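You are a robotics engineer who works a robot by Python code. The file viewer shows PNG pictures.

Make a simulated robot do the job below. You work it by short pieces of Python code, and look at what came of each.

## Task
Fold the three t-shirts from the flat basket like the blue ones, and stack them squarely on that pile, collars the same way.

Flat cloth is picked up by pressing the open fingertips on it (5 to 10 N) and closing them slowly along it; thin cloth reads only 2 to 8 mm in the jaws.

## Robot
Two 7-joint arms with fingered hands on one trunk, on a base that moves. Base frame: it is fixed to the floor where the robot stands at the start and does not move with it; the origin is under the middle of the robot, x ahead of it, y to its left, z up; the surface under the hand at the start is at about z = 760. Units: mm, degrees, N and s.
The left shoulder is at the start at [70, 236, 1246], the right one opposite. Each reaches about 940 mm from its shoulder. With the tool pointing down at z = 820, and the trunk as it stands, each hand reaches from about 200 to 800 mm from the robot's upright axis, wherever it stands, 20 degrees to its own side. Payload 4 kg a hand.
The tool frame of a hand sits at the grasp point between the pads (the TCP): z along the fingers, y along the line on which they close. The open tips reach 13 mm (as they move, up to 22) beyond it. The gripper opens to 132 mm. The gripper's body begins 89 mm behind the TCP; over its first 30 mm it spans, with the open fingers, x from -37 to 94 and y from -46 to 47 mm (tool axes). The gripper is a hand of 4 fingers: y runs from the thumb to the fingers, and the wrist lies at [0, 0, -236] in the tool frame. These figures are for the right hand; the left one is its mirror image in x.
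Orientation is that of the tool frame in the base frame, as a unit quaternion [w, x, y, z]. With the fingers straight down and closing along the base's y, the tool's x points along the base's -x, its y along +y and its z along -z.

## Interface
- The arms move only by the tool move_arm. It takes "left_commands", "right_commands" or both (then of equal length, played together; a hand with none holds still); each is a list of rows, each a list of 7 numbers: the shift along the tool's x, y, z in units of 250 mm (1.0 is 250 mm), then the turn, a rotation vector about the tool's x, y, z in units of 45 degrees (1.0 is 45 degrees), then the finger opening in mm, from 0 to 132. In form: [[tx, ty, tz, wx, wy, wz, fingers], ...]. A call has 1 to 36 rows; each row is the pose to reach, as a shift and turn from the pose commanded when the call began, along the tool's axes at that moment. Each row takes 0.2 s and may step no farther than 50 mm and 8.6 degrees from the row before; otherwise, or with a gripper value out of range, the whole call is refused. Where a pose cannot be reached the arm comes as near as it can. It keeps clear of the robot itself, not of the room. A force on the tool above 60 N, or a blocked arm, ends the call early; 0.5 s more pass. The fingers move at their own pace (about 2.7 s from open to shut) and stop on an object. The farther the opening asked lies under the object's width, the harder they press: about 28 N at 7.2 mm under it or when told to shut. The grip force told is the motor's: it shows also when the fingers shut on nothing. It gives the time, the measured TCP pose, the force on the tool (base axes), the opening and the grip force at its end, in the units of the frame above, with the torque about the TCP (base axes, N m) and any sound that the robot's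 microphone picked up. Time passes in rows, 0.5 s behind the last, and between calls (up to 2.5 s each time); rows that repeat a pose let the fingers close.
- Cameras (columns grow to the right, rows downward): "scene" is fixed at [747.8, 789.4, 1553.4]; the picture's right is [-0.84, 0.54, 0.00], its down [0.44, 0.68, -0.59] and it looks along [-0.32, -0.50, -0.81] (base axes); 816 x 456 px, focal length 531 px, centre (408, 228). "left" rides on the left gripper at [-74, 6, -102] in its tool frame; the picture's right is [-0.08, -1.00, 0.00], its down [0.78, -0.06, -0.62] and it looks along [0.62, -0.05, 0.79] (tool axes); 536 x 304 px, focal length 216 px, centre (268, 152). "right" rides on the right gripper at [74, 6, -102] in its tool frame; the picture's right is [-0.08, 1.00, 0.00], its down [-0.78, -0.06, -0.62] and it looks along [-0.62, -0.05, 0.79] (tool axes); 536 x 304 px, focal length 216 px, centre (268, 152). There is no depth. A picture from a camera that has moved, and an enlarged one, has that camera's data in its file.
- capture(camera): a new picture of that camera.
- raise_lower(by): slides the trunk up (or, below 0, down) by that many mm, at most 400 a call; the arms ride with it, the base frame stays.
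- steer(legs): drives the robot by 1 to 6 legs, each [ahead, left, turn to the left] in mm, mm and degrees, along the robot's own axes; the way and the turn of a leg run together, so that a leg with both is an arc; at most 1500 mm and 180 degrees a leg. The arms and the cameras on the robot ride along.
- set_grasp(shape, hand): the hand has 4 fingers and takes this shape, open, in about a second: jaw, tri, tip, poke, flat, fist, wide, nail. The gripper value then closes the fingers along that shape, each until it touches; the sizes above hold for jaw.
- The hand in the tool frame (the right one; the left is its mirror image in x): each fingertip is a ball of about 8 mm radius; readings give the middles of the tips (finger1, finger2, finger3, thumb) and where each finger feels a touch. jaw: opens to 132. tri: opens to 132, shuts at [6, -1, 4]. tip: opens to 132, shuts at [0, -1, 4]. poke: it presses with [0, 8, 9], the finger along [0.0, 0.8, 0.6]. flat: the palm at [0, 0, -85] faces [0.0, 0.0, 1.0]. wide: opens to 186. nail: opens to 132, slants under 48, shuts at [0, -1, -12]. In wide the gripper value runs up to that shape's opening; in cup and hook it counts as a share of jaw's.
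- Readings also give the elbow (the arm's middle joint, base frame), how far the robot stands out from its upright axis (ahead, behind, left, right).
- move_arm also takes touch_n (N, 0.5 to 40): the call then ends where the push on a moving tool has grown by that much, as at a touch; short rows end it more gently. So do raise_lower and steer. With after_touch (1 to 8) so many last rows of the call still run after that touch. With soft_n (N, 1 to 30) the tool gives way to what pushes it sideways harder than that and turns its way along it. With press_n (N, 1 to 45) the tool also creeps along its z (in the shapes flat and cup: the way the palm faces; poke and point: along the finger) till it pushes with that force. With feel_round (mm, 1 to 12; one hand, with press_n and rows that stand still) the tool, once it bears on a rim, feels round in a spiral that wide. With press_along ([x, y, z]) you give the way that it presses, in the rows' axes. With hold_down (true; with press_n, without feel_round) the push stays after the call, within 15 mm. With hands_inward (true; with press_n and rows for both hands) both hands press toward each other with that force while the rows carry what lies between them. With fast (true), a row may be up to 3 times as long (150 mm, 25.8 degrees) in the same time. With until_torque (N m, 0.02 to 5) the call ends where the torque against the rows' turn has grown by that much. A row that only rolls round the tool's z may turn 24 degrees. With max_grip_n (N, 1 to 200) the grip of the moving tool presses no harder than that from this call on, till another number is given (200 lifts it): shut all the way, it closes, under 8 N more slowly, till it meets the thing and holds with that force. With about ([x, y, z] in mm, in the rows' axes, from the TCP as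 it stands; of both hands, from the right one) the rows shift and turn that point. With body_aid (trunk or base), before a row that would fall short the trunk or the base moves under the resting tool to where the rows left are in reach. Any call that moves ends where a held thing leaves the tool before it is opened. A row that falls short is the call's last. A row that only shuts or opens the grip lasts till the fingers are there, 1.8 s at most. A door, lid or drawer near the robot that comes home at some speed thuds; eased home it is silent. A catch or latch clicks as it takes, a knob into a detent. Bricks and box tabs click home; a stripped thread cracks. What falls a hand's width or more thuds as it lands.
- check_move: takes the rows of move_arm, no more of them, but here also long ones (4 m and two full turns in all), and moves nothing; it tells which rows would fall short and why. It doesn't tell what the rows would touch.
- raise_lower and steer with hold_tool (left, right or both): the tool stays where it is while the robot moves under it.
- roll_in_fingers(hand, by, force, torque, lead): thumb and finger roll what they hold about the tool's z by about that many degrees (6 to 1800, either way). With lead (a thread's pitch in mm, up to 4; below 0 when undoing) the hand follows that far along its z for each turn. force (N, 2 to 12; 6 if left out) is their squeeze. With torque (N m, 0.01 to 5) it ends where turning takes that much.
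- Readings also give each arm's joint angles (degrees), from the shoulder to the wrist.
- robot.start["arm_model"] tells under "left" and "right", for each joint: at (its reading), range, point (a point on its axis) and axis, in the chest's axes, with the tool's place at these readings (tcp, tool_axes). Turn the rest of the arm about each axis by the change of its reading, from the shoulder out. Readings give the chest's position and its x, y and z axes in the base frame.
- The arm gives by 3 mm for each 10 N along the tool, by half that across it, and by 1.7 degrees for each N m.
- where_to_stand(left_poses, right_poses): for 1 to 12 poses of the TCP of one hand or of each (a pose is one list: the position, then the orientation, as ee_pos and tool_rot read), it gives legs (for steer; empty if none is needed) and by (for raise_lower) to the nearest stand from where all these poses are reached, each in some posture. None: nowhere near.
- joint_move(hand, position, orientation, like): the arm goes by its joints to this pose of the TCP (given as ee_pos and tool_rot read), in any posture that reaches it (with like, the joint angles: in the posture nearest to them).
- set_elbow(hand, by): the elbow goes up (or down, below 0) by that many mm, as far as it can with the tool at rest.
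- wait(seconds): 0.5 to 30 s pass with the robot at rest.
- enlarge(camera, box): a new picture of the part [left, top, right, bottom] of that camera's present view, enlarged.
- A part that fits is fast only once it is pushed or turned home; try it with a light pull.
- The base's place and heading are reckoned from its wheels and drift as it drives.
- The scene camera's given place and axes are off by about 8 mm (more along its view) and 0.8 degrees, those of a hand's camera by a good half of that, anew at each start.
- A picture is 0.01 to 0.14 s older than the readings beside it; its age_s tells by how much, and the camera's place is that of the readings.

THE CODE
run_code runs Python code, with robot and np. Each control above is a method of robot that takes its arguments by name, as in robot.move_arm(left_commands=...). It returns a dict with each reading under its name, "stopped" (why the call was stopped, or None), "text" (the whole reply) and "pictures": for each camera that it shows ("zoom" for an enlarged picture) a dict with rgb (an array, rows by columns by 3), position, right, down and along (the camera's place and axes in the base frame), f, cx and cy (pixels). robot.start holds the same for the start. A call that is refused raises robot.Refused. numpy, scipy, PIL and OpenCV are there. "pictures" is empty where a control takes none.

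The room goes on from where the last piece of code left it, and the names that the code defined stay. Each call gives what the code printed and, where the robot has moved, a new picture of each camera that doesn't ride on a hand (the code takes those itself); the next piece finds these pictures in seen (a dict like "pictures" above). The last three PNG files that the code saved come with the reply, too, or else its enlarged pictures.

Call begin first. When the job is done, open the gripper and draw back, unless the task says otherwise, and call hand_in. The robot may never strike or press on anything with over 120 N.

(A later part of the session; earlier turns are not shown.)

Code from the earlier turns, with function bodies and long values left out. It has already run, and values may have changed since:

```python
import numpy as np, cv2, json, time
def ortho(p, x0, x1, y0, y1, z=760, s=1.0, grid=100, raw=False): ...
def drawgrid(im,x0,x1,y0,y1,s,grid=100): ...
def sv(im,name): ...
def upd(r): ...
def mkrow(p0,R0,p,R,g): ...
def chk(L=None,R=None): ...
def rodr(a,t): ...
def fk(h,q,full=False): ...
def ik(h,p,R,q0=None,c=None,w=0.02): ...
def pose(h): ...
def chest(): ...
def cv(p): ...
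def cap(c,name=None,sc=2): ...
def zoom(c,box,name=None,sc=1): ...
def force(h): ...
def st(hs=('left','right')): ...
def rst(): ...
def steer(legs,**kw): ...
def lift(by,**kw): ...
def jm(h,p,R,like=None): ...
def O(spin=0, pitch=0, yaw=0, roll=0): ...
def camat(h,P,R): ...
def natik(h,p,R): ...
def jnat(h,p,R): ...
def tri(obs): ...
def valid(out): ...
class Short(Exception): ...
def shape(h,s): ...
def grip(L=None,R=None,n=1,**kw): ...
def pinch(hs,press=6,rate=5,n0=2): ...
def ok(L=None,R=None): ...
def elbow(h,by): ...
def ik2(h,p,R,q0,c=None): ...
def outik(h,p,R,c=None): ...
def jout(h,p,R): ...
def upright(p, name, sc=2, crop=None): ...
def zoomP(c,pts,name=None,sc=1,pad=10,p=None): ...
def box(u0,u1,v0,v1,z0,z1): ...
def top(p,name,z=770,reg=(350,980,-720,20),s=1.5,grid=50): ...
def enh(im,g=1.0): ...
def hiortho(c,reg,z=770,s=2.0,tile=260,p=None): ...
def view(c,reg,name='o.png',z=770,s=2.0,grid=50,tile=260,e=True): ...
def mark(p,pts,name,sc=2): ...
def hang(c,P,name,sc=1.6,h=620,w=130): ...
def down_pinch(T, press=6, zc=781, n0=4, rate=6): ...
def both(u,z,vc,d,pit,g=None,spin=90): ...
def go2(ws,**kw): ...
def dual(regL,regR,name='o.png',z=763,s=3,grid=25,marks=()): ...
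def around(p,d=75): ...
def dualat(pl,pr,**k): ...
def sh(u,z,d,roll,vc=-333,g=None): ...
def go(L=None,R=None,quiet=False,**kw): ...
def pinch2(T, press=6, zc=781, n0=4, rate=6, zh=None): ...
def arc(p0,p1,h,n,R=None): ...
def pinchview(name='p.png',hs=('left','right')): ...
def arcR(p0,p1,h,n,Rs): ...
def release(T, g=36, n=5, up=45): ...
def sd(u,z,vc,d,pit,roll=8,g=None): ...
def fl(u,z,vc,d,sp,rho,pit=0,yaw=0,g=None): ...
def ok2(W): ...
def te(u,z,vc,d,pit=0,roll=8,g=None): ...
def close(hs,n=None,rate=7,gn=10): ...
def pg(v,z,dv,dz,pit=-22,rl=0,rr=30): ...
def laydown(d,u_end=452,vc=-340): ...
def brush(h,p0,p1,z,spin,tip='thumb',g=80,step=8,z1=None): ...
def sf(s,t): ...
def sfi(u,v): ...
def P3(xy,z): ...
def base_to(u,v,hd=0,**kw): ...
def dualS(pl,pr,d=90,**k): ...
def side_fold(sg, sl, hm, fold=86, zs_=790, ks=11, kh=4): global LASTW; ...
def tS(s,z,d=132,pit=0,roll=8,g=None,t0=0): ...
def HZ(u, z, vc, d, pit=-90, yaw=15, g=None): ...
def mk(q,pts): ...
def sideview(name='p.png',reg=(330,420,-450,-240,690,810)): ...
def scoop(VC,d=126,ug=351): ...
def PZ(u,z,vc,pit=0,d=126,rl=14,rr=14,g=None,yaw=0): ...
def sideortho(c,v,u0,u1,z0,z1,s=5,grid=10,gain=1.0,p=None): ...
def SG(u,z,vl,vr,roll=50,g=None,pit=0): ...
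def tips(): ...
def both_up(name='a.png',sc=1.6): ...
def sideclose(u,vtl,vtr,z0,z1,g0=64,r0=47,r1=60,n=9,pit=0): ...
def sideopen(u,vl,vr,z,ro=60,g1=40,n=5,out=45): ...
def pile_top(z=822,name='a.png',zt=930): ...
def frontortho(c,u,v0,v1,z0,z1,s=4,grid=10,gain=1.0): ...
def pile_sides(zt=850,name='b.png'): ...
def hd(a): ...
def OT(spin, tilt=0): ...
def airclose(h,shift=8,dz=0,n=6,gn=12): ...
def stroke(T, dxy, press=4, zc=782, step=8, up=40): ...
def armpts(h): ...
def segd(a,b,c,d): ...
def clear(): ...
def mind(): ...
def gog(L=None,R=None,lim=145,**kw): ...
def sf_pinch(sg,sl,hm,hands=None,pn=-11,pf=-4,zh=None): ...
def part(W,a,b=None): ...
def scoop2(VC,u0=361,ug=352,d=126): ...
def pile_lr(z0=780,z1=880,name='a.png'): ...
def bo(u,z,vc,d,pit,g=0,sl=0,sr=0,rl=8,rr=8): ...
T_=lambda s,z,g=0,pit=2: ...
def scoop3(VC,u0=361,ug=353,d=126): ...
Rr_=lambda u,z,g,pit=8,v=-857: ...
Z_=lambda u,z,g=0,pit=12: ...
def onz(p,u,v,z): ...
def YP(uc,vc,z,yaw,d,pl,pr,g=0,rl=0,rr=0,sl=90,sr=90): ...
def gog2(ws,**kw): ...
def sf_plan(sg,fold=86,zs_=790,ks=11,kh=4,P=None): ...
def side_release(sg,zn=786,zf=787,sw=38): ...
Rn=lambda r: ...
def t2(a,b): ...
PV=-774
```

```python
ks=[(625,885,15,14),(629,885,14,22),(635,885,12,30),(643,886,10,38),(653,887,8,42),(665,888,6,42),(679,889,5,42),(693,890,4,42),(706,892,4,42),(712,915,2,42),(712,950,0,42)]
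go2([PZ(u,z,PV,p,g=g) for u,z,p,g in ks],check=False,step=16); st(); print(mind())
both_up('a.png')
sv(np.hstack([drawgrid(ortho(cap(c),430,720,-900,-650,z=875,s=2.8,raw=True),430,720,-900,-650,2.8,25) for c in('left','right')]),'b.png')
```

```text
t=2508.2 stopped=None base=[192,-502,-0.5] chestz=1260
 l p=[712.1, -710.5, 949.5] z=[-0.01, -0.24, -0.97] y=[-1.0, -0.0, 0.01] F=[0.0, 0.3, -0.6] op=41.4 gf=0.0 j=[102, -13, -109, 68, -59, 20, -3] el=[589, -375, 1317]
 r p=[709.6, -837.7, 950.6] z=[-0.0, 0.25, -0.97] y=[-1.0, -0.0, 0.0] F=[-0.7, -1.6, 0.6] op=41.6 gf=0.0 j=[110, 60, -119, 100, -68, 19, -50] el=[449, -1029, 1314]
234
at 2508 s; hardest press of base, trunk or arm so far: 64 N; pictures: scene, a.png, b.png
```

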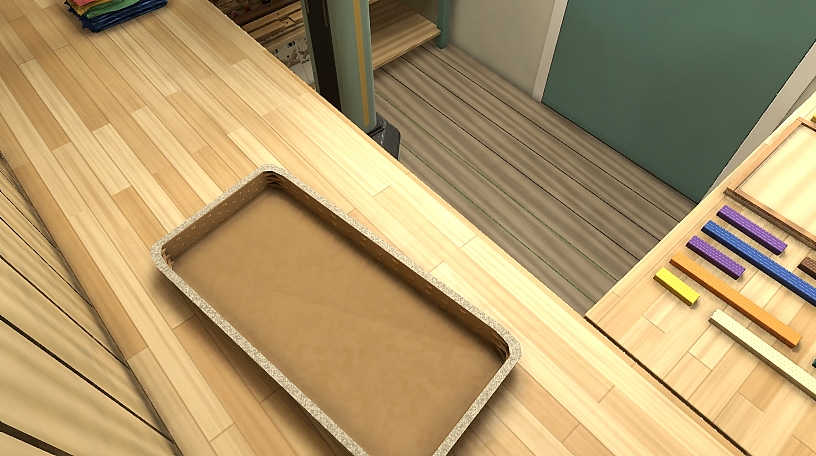

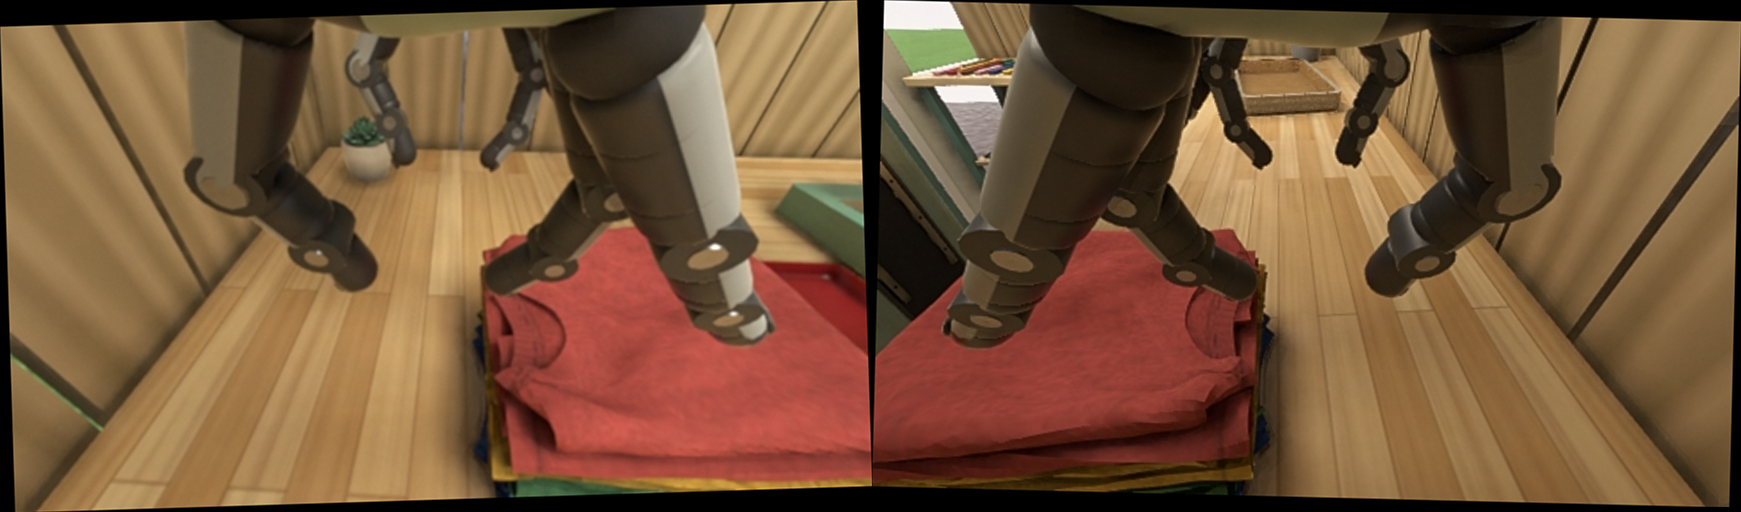

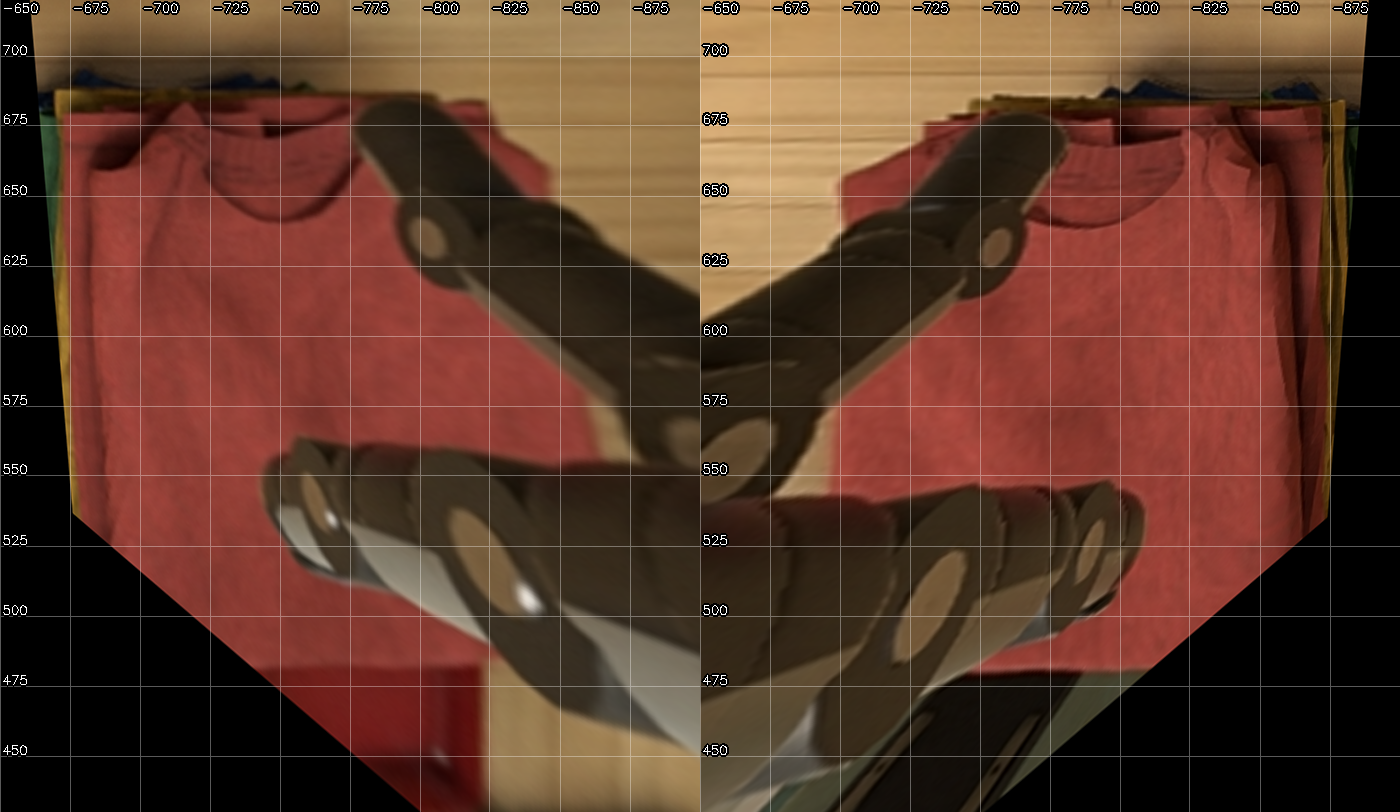

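```python
gog2([(([690,-620,980],O(90,0,0,roll=-20),100),([690,-900,990],O(90,0,0,roll=20),100))],step=40)
base_to(130,-502); st()
L=[([570,-560,950],O(90,0,0,roll=-25),132),([570,-575,860],O(90,0,0,roll=-35),132),([570,-575,825],O(90,0,0,roll=-40),132)]
R=[([590,-960,980],O(90,0,0,roll=25),132),([570,-980,900],O(90,0,0,roll=35),132),([570,-980,825],O(90,0,0,roll=40),132)]
go(L=L,R=R,step=40); st()
sv(np.vstack([sideortho('left',-688,430,720,750,910,s=3.2,gain=1.3),sideortho('right',-866,430,720,750,910,s=3.2,gain=1.7)]),'a.png')
```

```text
gap 412; 
t=2511.1 stopped=None base=[128,-502,-0.4] chestz=1262
 l p=[626.4, -620.0, 981.9] z=[0.0, -0.34, -0.94] y=[-1.0, -0.0, -0.0] F=[-0.9, -0.6, 1.0] op=99.2 gf=0.0 j=[103, 9, -105, 95, -56, 12, 0] el=[543, -244, 1336]
 r p=[624.7, -899.2, 991.1] z=[0.0, 0.34, -0.94] y=[-1.0, -0.0, -0.0] F=[-0.4, 0.4, 0.5] op=99.2 gf=0.0 j=[116, 69, -119, 95, -76, 26, -64] el=[337, -1053, 1314]
t=2513.2 stopped=None base=[128,-502,-0.4] chestz=1266
 l p=[573.4, -576.9, 822.7] z=[0.0, -0.64, -0.76] y=[-1.0, 0.0, -0.0] F=[-0.4, 0.1, -0.2] op=132.1 gf=0.1 j=[78, 29, -112, 105, -26, -4, -23] el=[513, -123, 1186]
 r p=[570.8, -980.2, 825.0] z=[-0.0, 0.64, -0.77] y=[-1.0, 0.0, 0.0] F=[0.4, -0.4, -0.7] op=132.0 gf=0.1 j=[86, 70, -124, 68, -52, 52, -87] el=[338, -1055, 1239]
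at 2513 s; hardest press of base, trunk or arm so far: 64 N; pictures: scene, a.png
```

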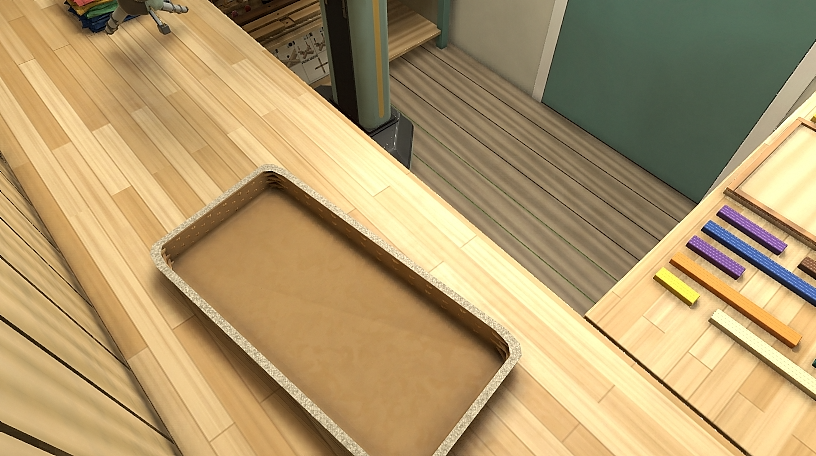

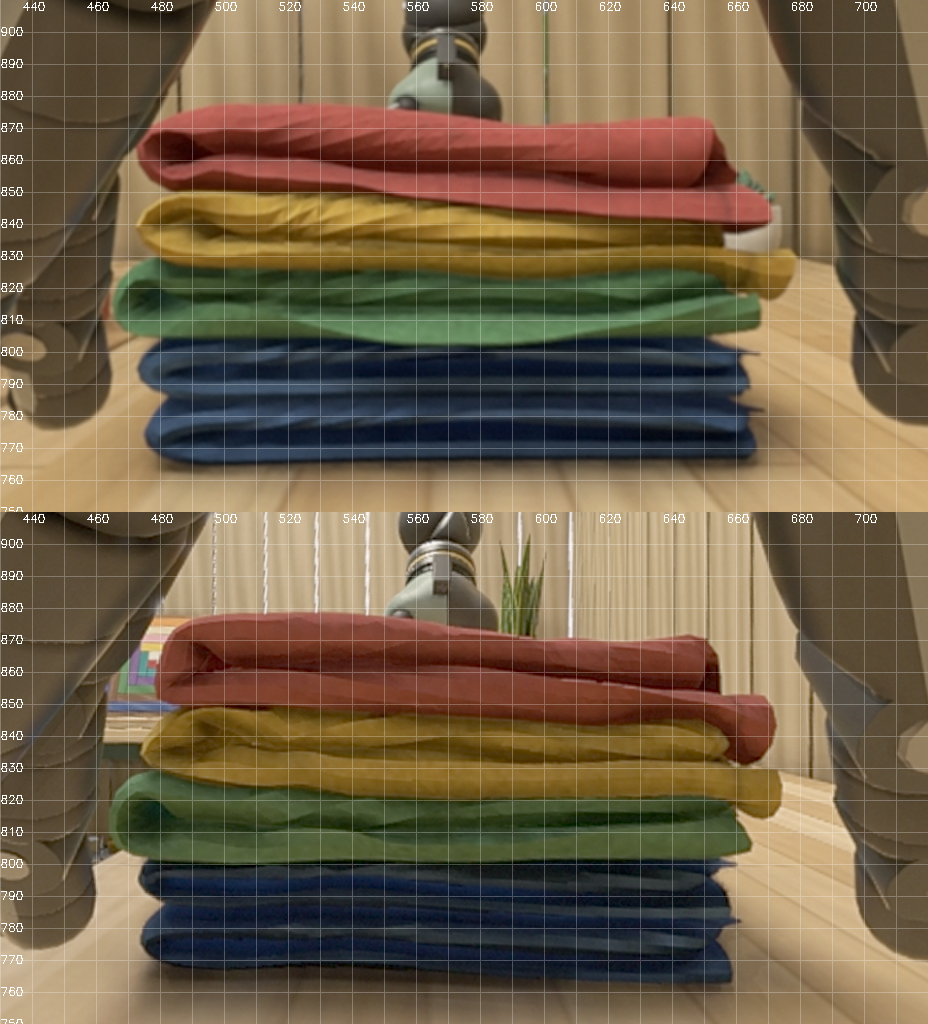

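```python
go(L=[([570,-560,900],O(90,0,0,roll=-30),132),([560,-480,1000],O(110,0,0,roll=-10),80)],R=[([570,-980,930],O(90,0,0,roll=30),132),([570,-930,1010],O(70,0,0,roll=20),132)],step=40)
go(R=[([550,-830,1000],O(20,0,0,roll=10),132),([520,-777,990],O(0,0),132)],step=40); st()
view('right',(430,740,-920,-640),'a.png',z=872,s=3,grid=25,e=False)
base_to(-120,-502); st()
go(R=[([300,-777,900],O(0,-20),132),([340,-777,830],O(0,-42),132)],step=35); st()
sv(upright(zoomP('right',box(470,480,-900,-655,750,900),pad=6),None,1.8)['rgb'],'b.png')
```

```text
t=2517.6 stopped=None base=[128,-502,-0.4] chestz=1264
 l p=[559.8, -479.4, 997.2] z=[0.0, -0.18, -0.98] y=[-0.94, -0.33, 0.06] F=[-0.8, 0.5, -0.8] op=79.3 gf=0.0 j=[109, 26, -104, 120, -66, 11, 26] el=[513, -146, 1363]
 r p=[522.1, -777.2, 989.9] z=[-0.0, -0.01, -1.0] y=[0.0, 1.0, -0.01] F=[-0.2, -0.5, 0.4] op=132.0 gf=0.1 j=[123, 58, -120, 134, -77, 10, 72] el=[379, -1021, 1362]
t=2519.9 stopped=None base=[-120,-499,-0.2] chestz=1263
 l p=[306.0, -477.1, 999.8] z=[0.0, -0.18, -0.98] y=[-0.94, -0.34, 0.06] F=[0.3, 0.7, 0.1] op=79.3 gf=0.0 j=[109, 26, -104, 120, -66, 11, 26] el=[264, -145, 1362]
 r p=[269.6, -773.7, 992.0] z=[0.0, 0.0, -1.0] y=[-0.01, 1.0, 0.0] F=[0.3, -0.1, -0.7] op=132.0 gf=0.1 j=[123, 58, -120, 134, -77, 10, 72] el=[132, -1018, 1361]
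t=2521.7 stopped=None base=[-120,-499,-0.2] chestz=1263
 l p=[307.9, -477.8, 999.1] z=[0.0, -0.18, -0.98] y=[-0.94, -0.34, 0.06] F=[0.2, 0.1, 0.4] op=79.3 gf=0.0 j=[109, 26, -104, 120, -66, 12, 26] el=[264, -145, 1362]
 r p=[341.9, -781.2, 829.0] z=[0.67, -0.0, -0.75] y=[0.0, 1.0, -0.0] F=[-0.4, 0.3, -0.3] op=132.0 gf=0.1 j=[74, 71, -125, 132, 3, -58, 8] el=[76, -1056, 1208]
at 2522 s; hardest press of base, trunk or arm so far: 64 N; pictures: scene, a.png, b.png
```

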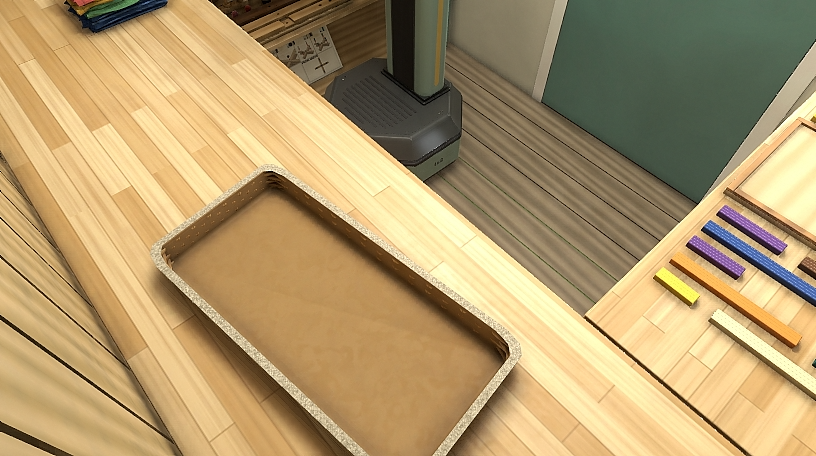

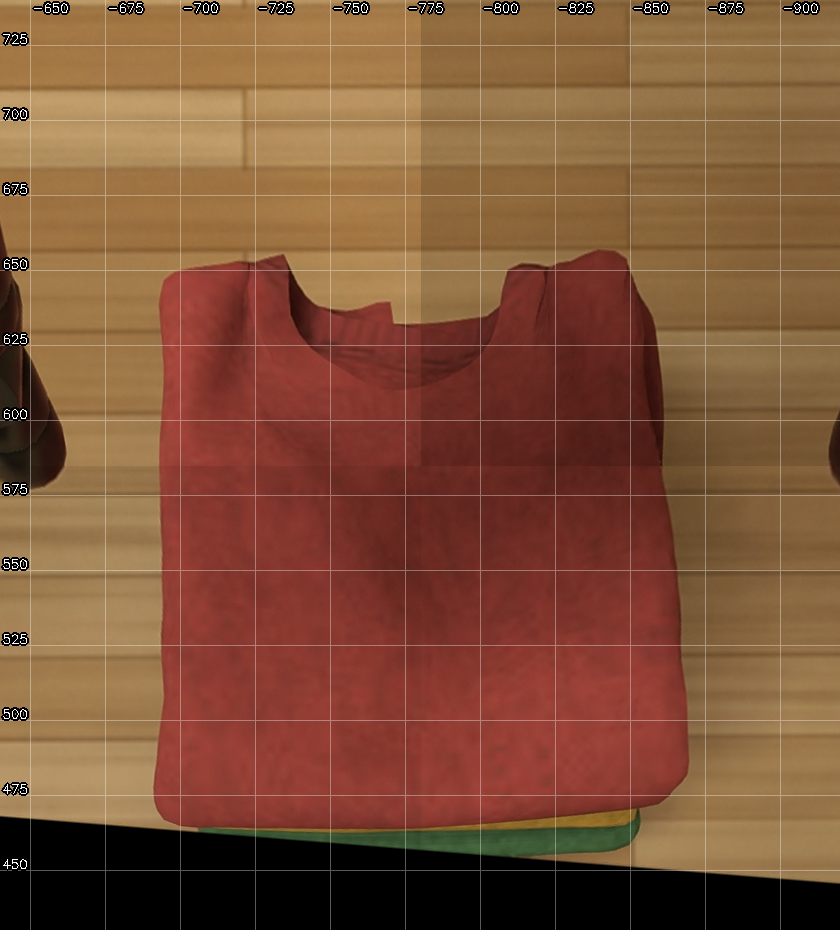

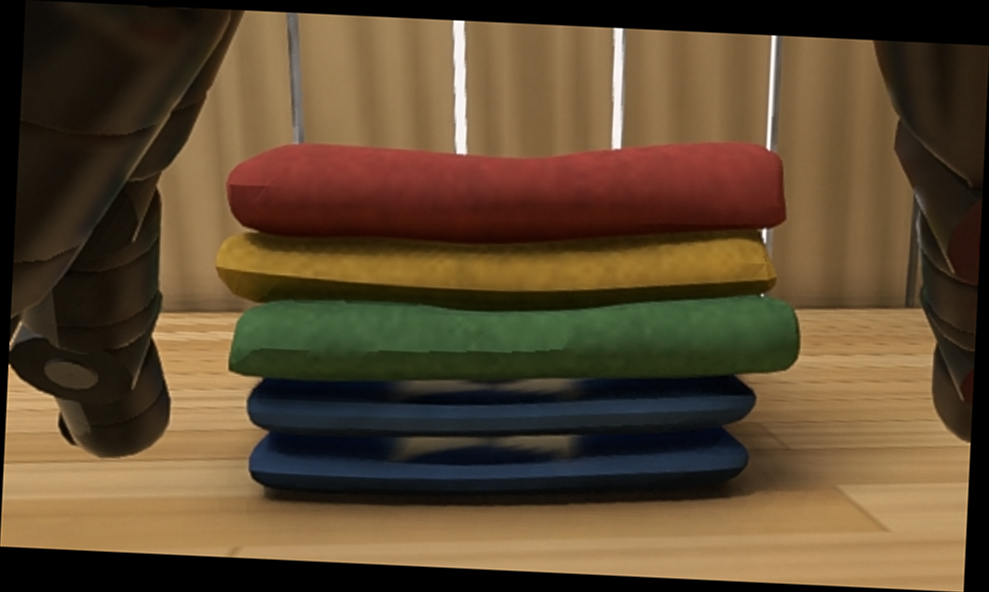

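```python
go(R=[([300,-777,900],O(0,-25),132),([290,-740,1000],O(0,-20),132)],L=[([300,-420,1000],O(110,0,0,roll=-10),132),([290,-330,1000],O(110,0,0,roll=-5),132)],step=35)
upd(robot.wait(seconds=4)); st()
sv(upright(zoomP('right',box(440,700,-920,-640,750,900),pad=10),None,1.8)['rgb'],'a.png')
s0=np.asarray(robot.start['pictures']['scene']['rgb']).astype(np.uint8); s1=np.asarray(robot.capture(camera='scene')['pictures']['scene']['rgb']).astype(np.uint8)
sv(np.vstack([s0,s1]),'b.png')
```

```text
Traceback (most recent call last):
  File "code416", line 1, in <module>
    go(R=[([300,-777,900],O(0,-25),132),([290,-740,1000],O(0,-20),132)],L=[([300,-420,1000],O(110,0,0,roll=-10),132),([290,-330,1000],O(110,0,0,roll=-5),132)],step=35)
    ~~^^^^^^^^^^^^^^^^^^^^^^^^^^^^^^^^^^^^^^^^^^^^^^^^^^^^^^^^^^^^^^^^^^^^^^^^^^^^^^^^^^^^^^^^^^^^^^^^^^^^^^^^^^^^^^^^^^^^^^^^^^^^^^^^^^^^^^^^^^^^^^^^^^^^^^^^^^^^^^^^^
  File "code47", line 4, in go
    r=_go(L=L,R=R,quiet=quiet,**kw)
  File "code10", line 8, in go
    raise Short(r['text'].split('\n')[0][:400]+' || '+' '.join(l[:400] for l in r['text'].split('\n')[1:] if 'fall short' in l))
Short: right hand would fall short: row 6, 7 (row 6: joint 4, 5 at its end (1 is at the shoulder); short by 19.0 mm and 1.0 degrees; the last pose is in reach with the trunk moved by 50.0 mm; with body_aid the robot looks for a place from which the rows are in reach) ||
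at 2522 s; hardest press of base, trunk or arm so far: 64 N; pictures: scene
```

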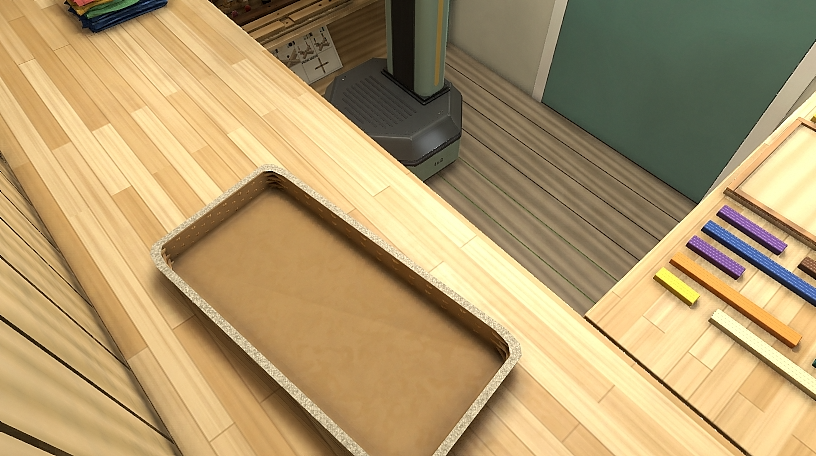

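```python
go(R=[([320,-777,880],O(0,-25),132)],L=[([330,-430,1000],O(110,0,0,roll=-8),132)],step=35)
lift(100); steer([[-100,0,0]])
upd(robot.wait(seconds=4)); st()
sv(upright(zoomP('right',box(440,700,-920,-640,750,900),pad=10),None,1.8)['rgb'],'a.png')
s0=np.asarray(robot.start['pictures']['scene']['rgb']).astype(np.uint8); s1=np.asarray(robot.capture(camera='scene')['pictures']['scene']['rgb']).astype(np.uint8)
sv(np.vstack([s0,s1]),'b.png')
```

```text
t=2530.5 stopped=None base=[-220,-502,0.0] chestz=1362
 l p=[230.3, -428.2, 1100.1] z=[-0.0, -0.14, -0.99] y=[-0.94, -0.34, 0.05] F=[-0.4, 0.1, 0.3] op=132.2 gf=0.1 j=[111, 30, -106, 118, -69, 14, 19] el=[148, -116, 1464]
 r p=[225.4, -778.2, 977.6] z=[0.42, -0.0, -0.91] y=[-0.0, 1.0, -0.01] F=[-0.2, 0.2, 0.7] op=132.0 gf=0.0 j=[90, 66, -112, 135, -62, -38, 61] el=[17, -1039, 1352]
at 2531 s; hardest press of base, trunk or arm so far: 64 N; pictures: scene, a.png, b.png
```

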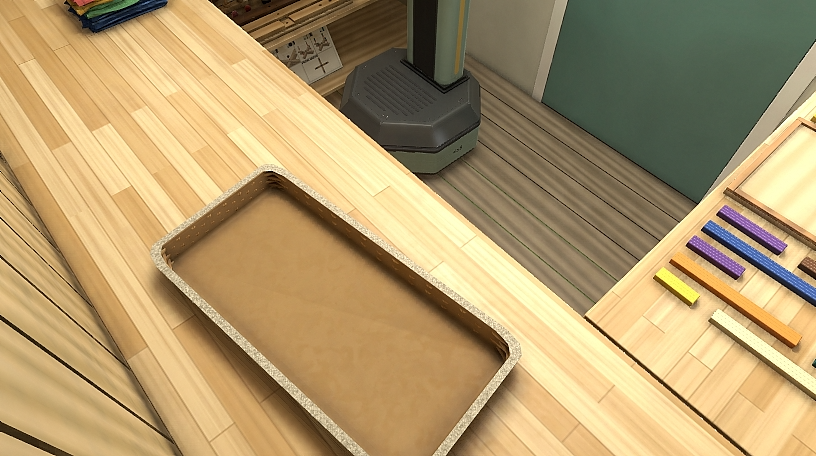

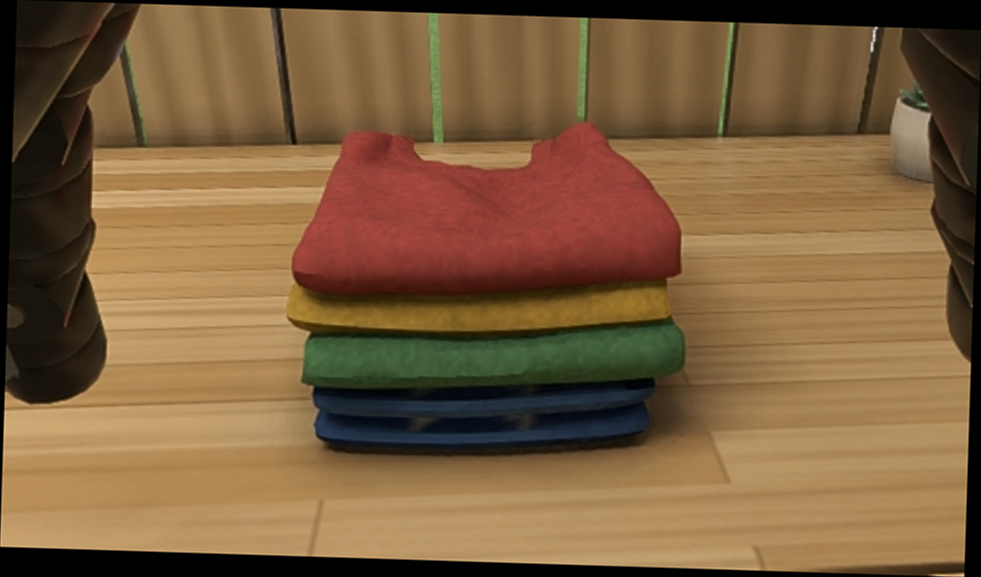

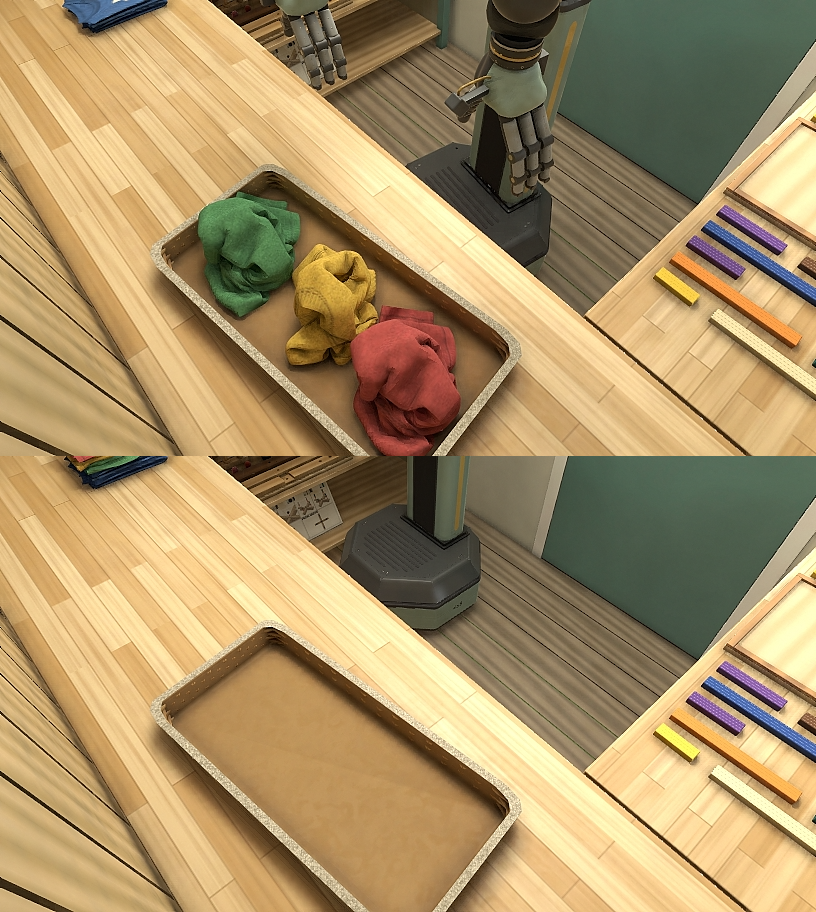

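Request:
hand_in()

```text
Handed in.
```

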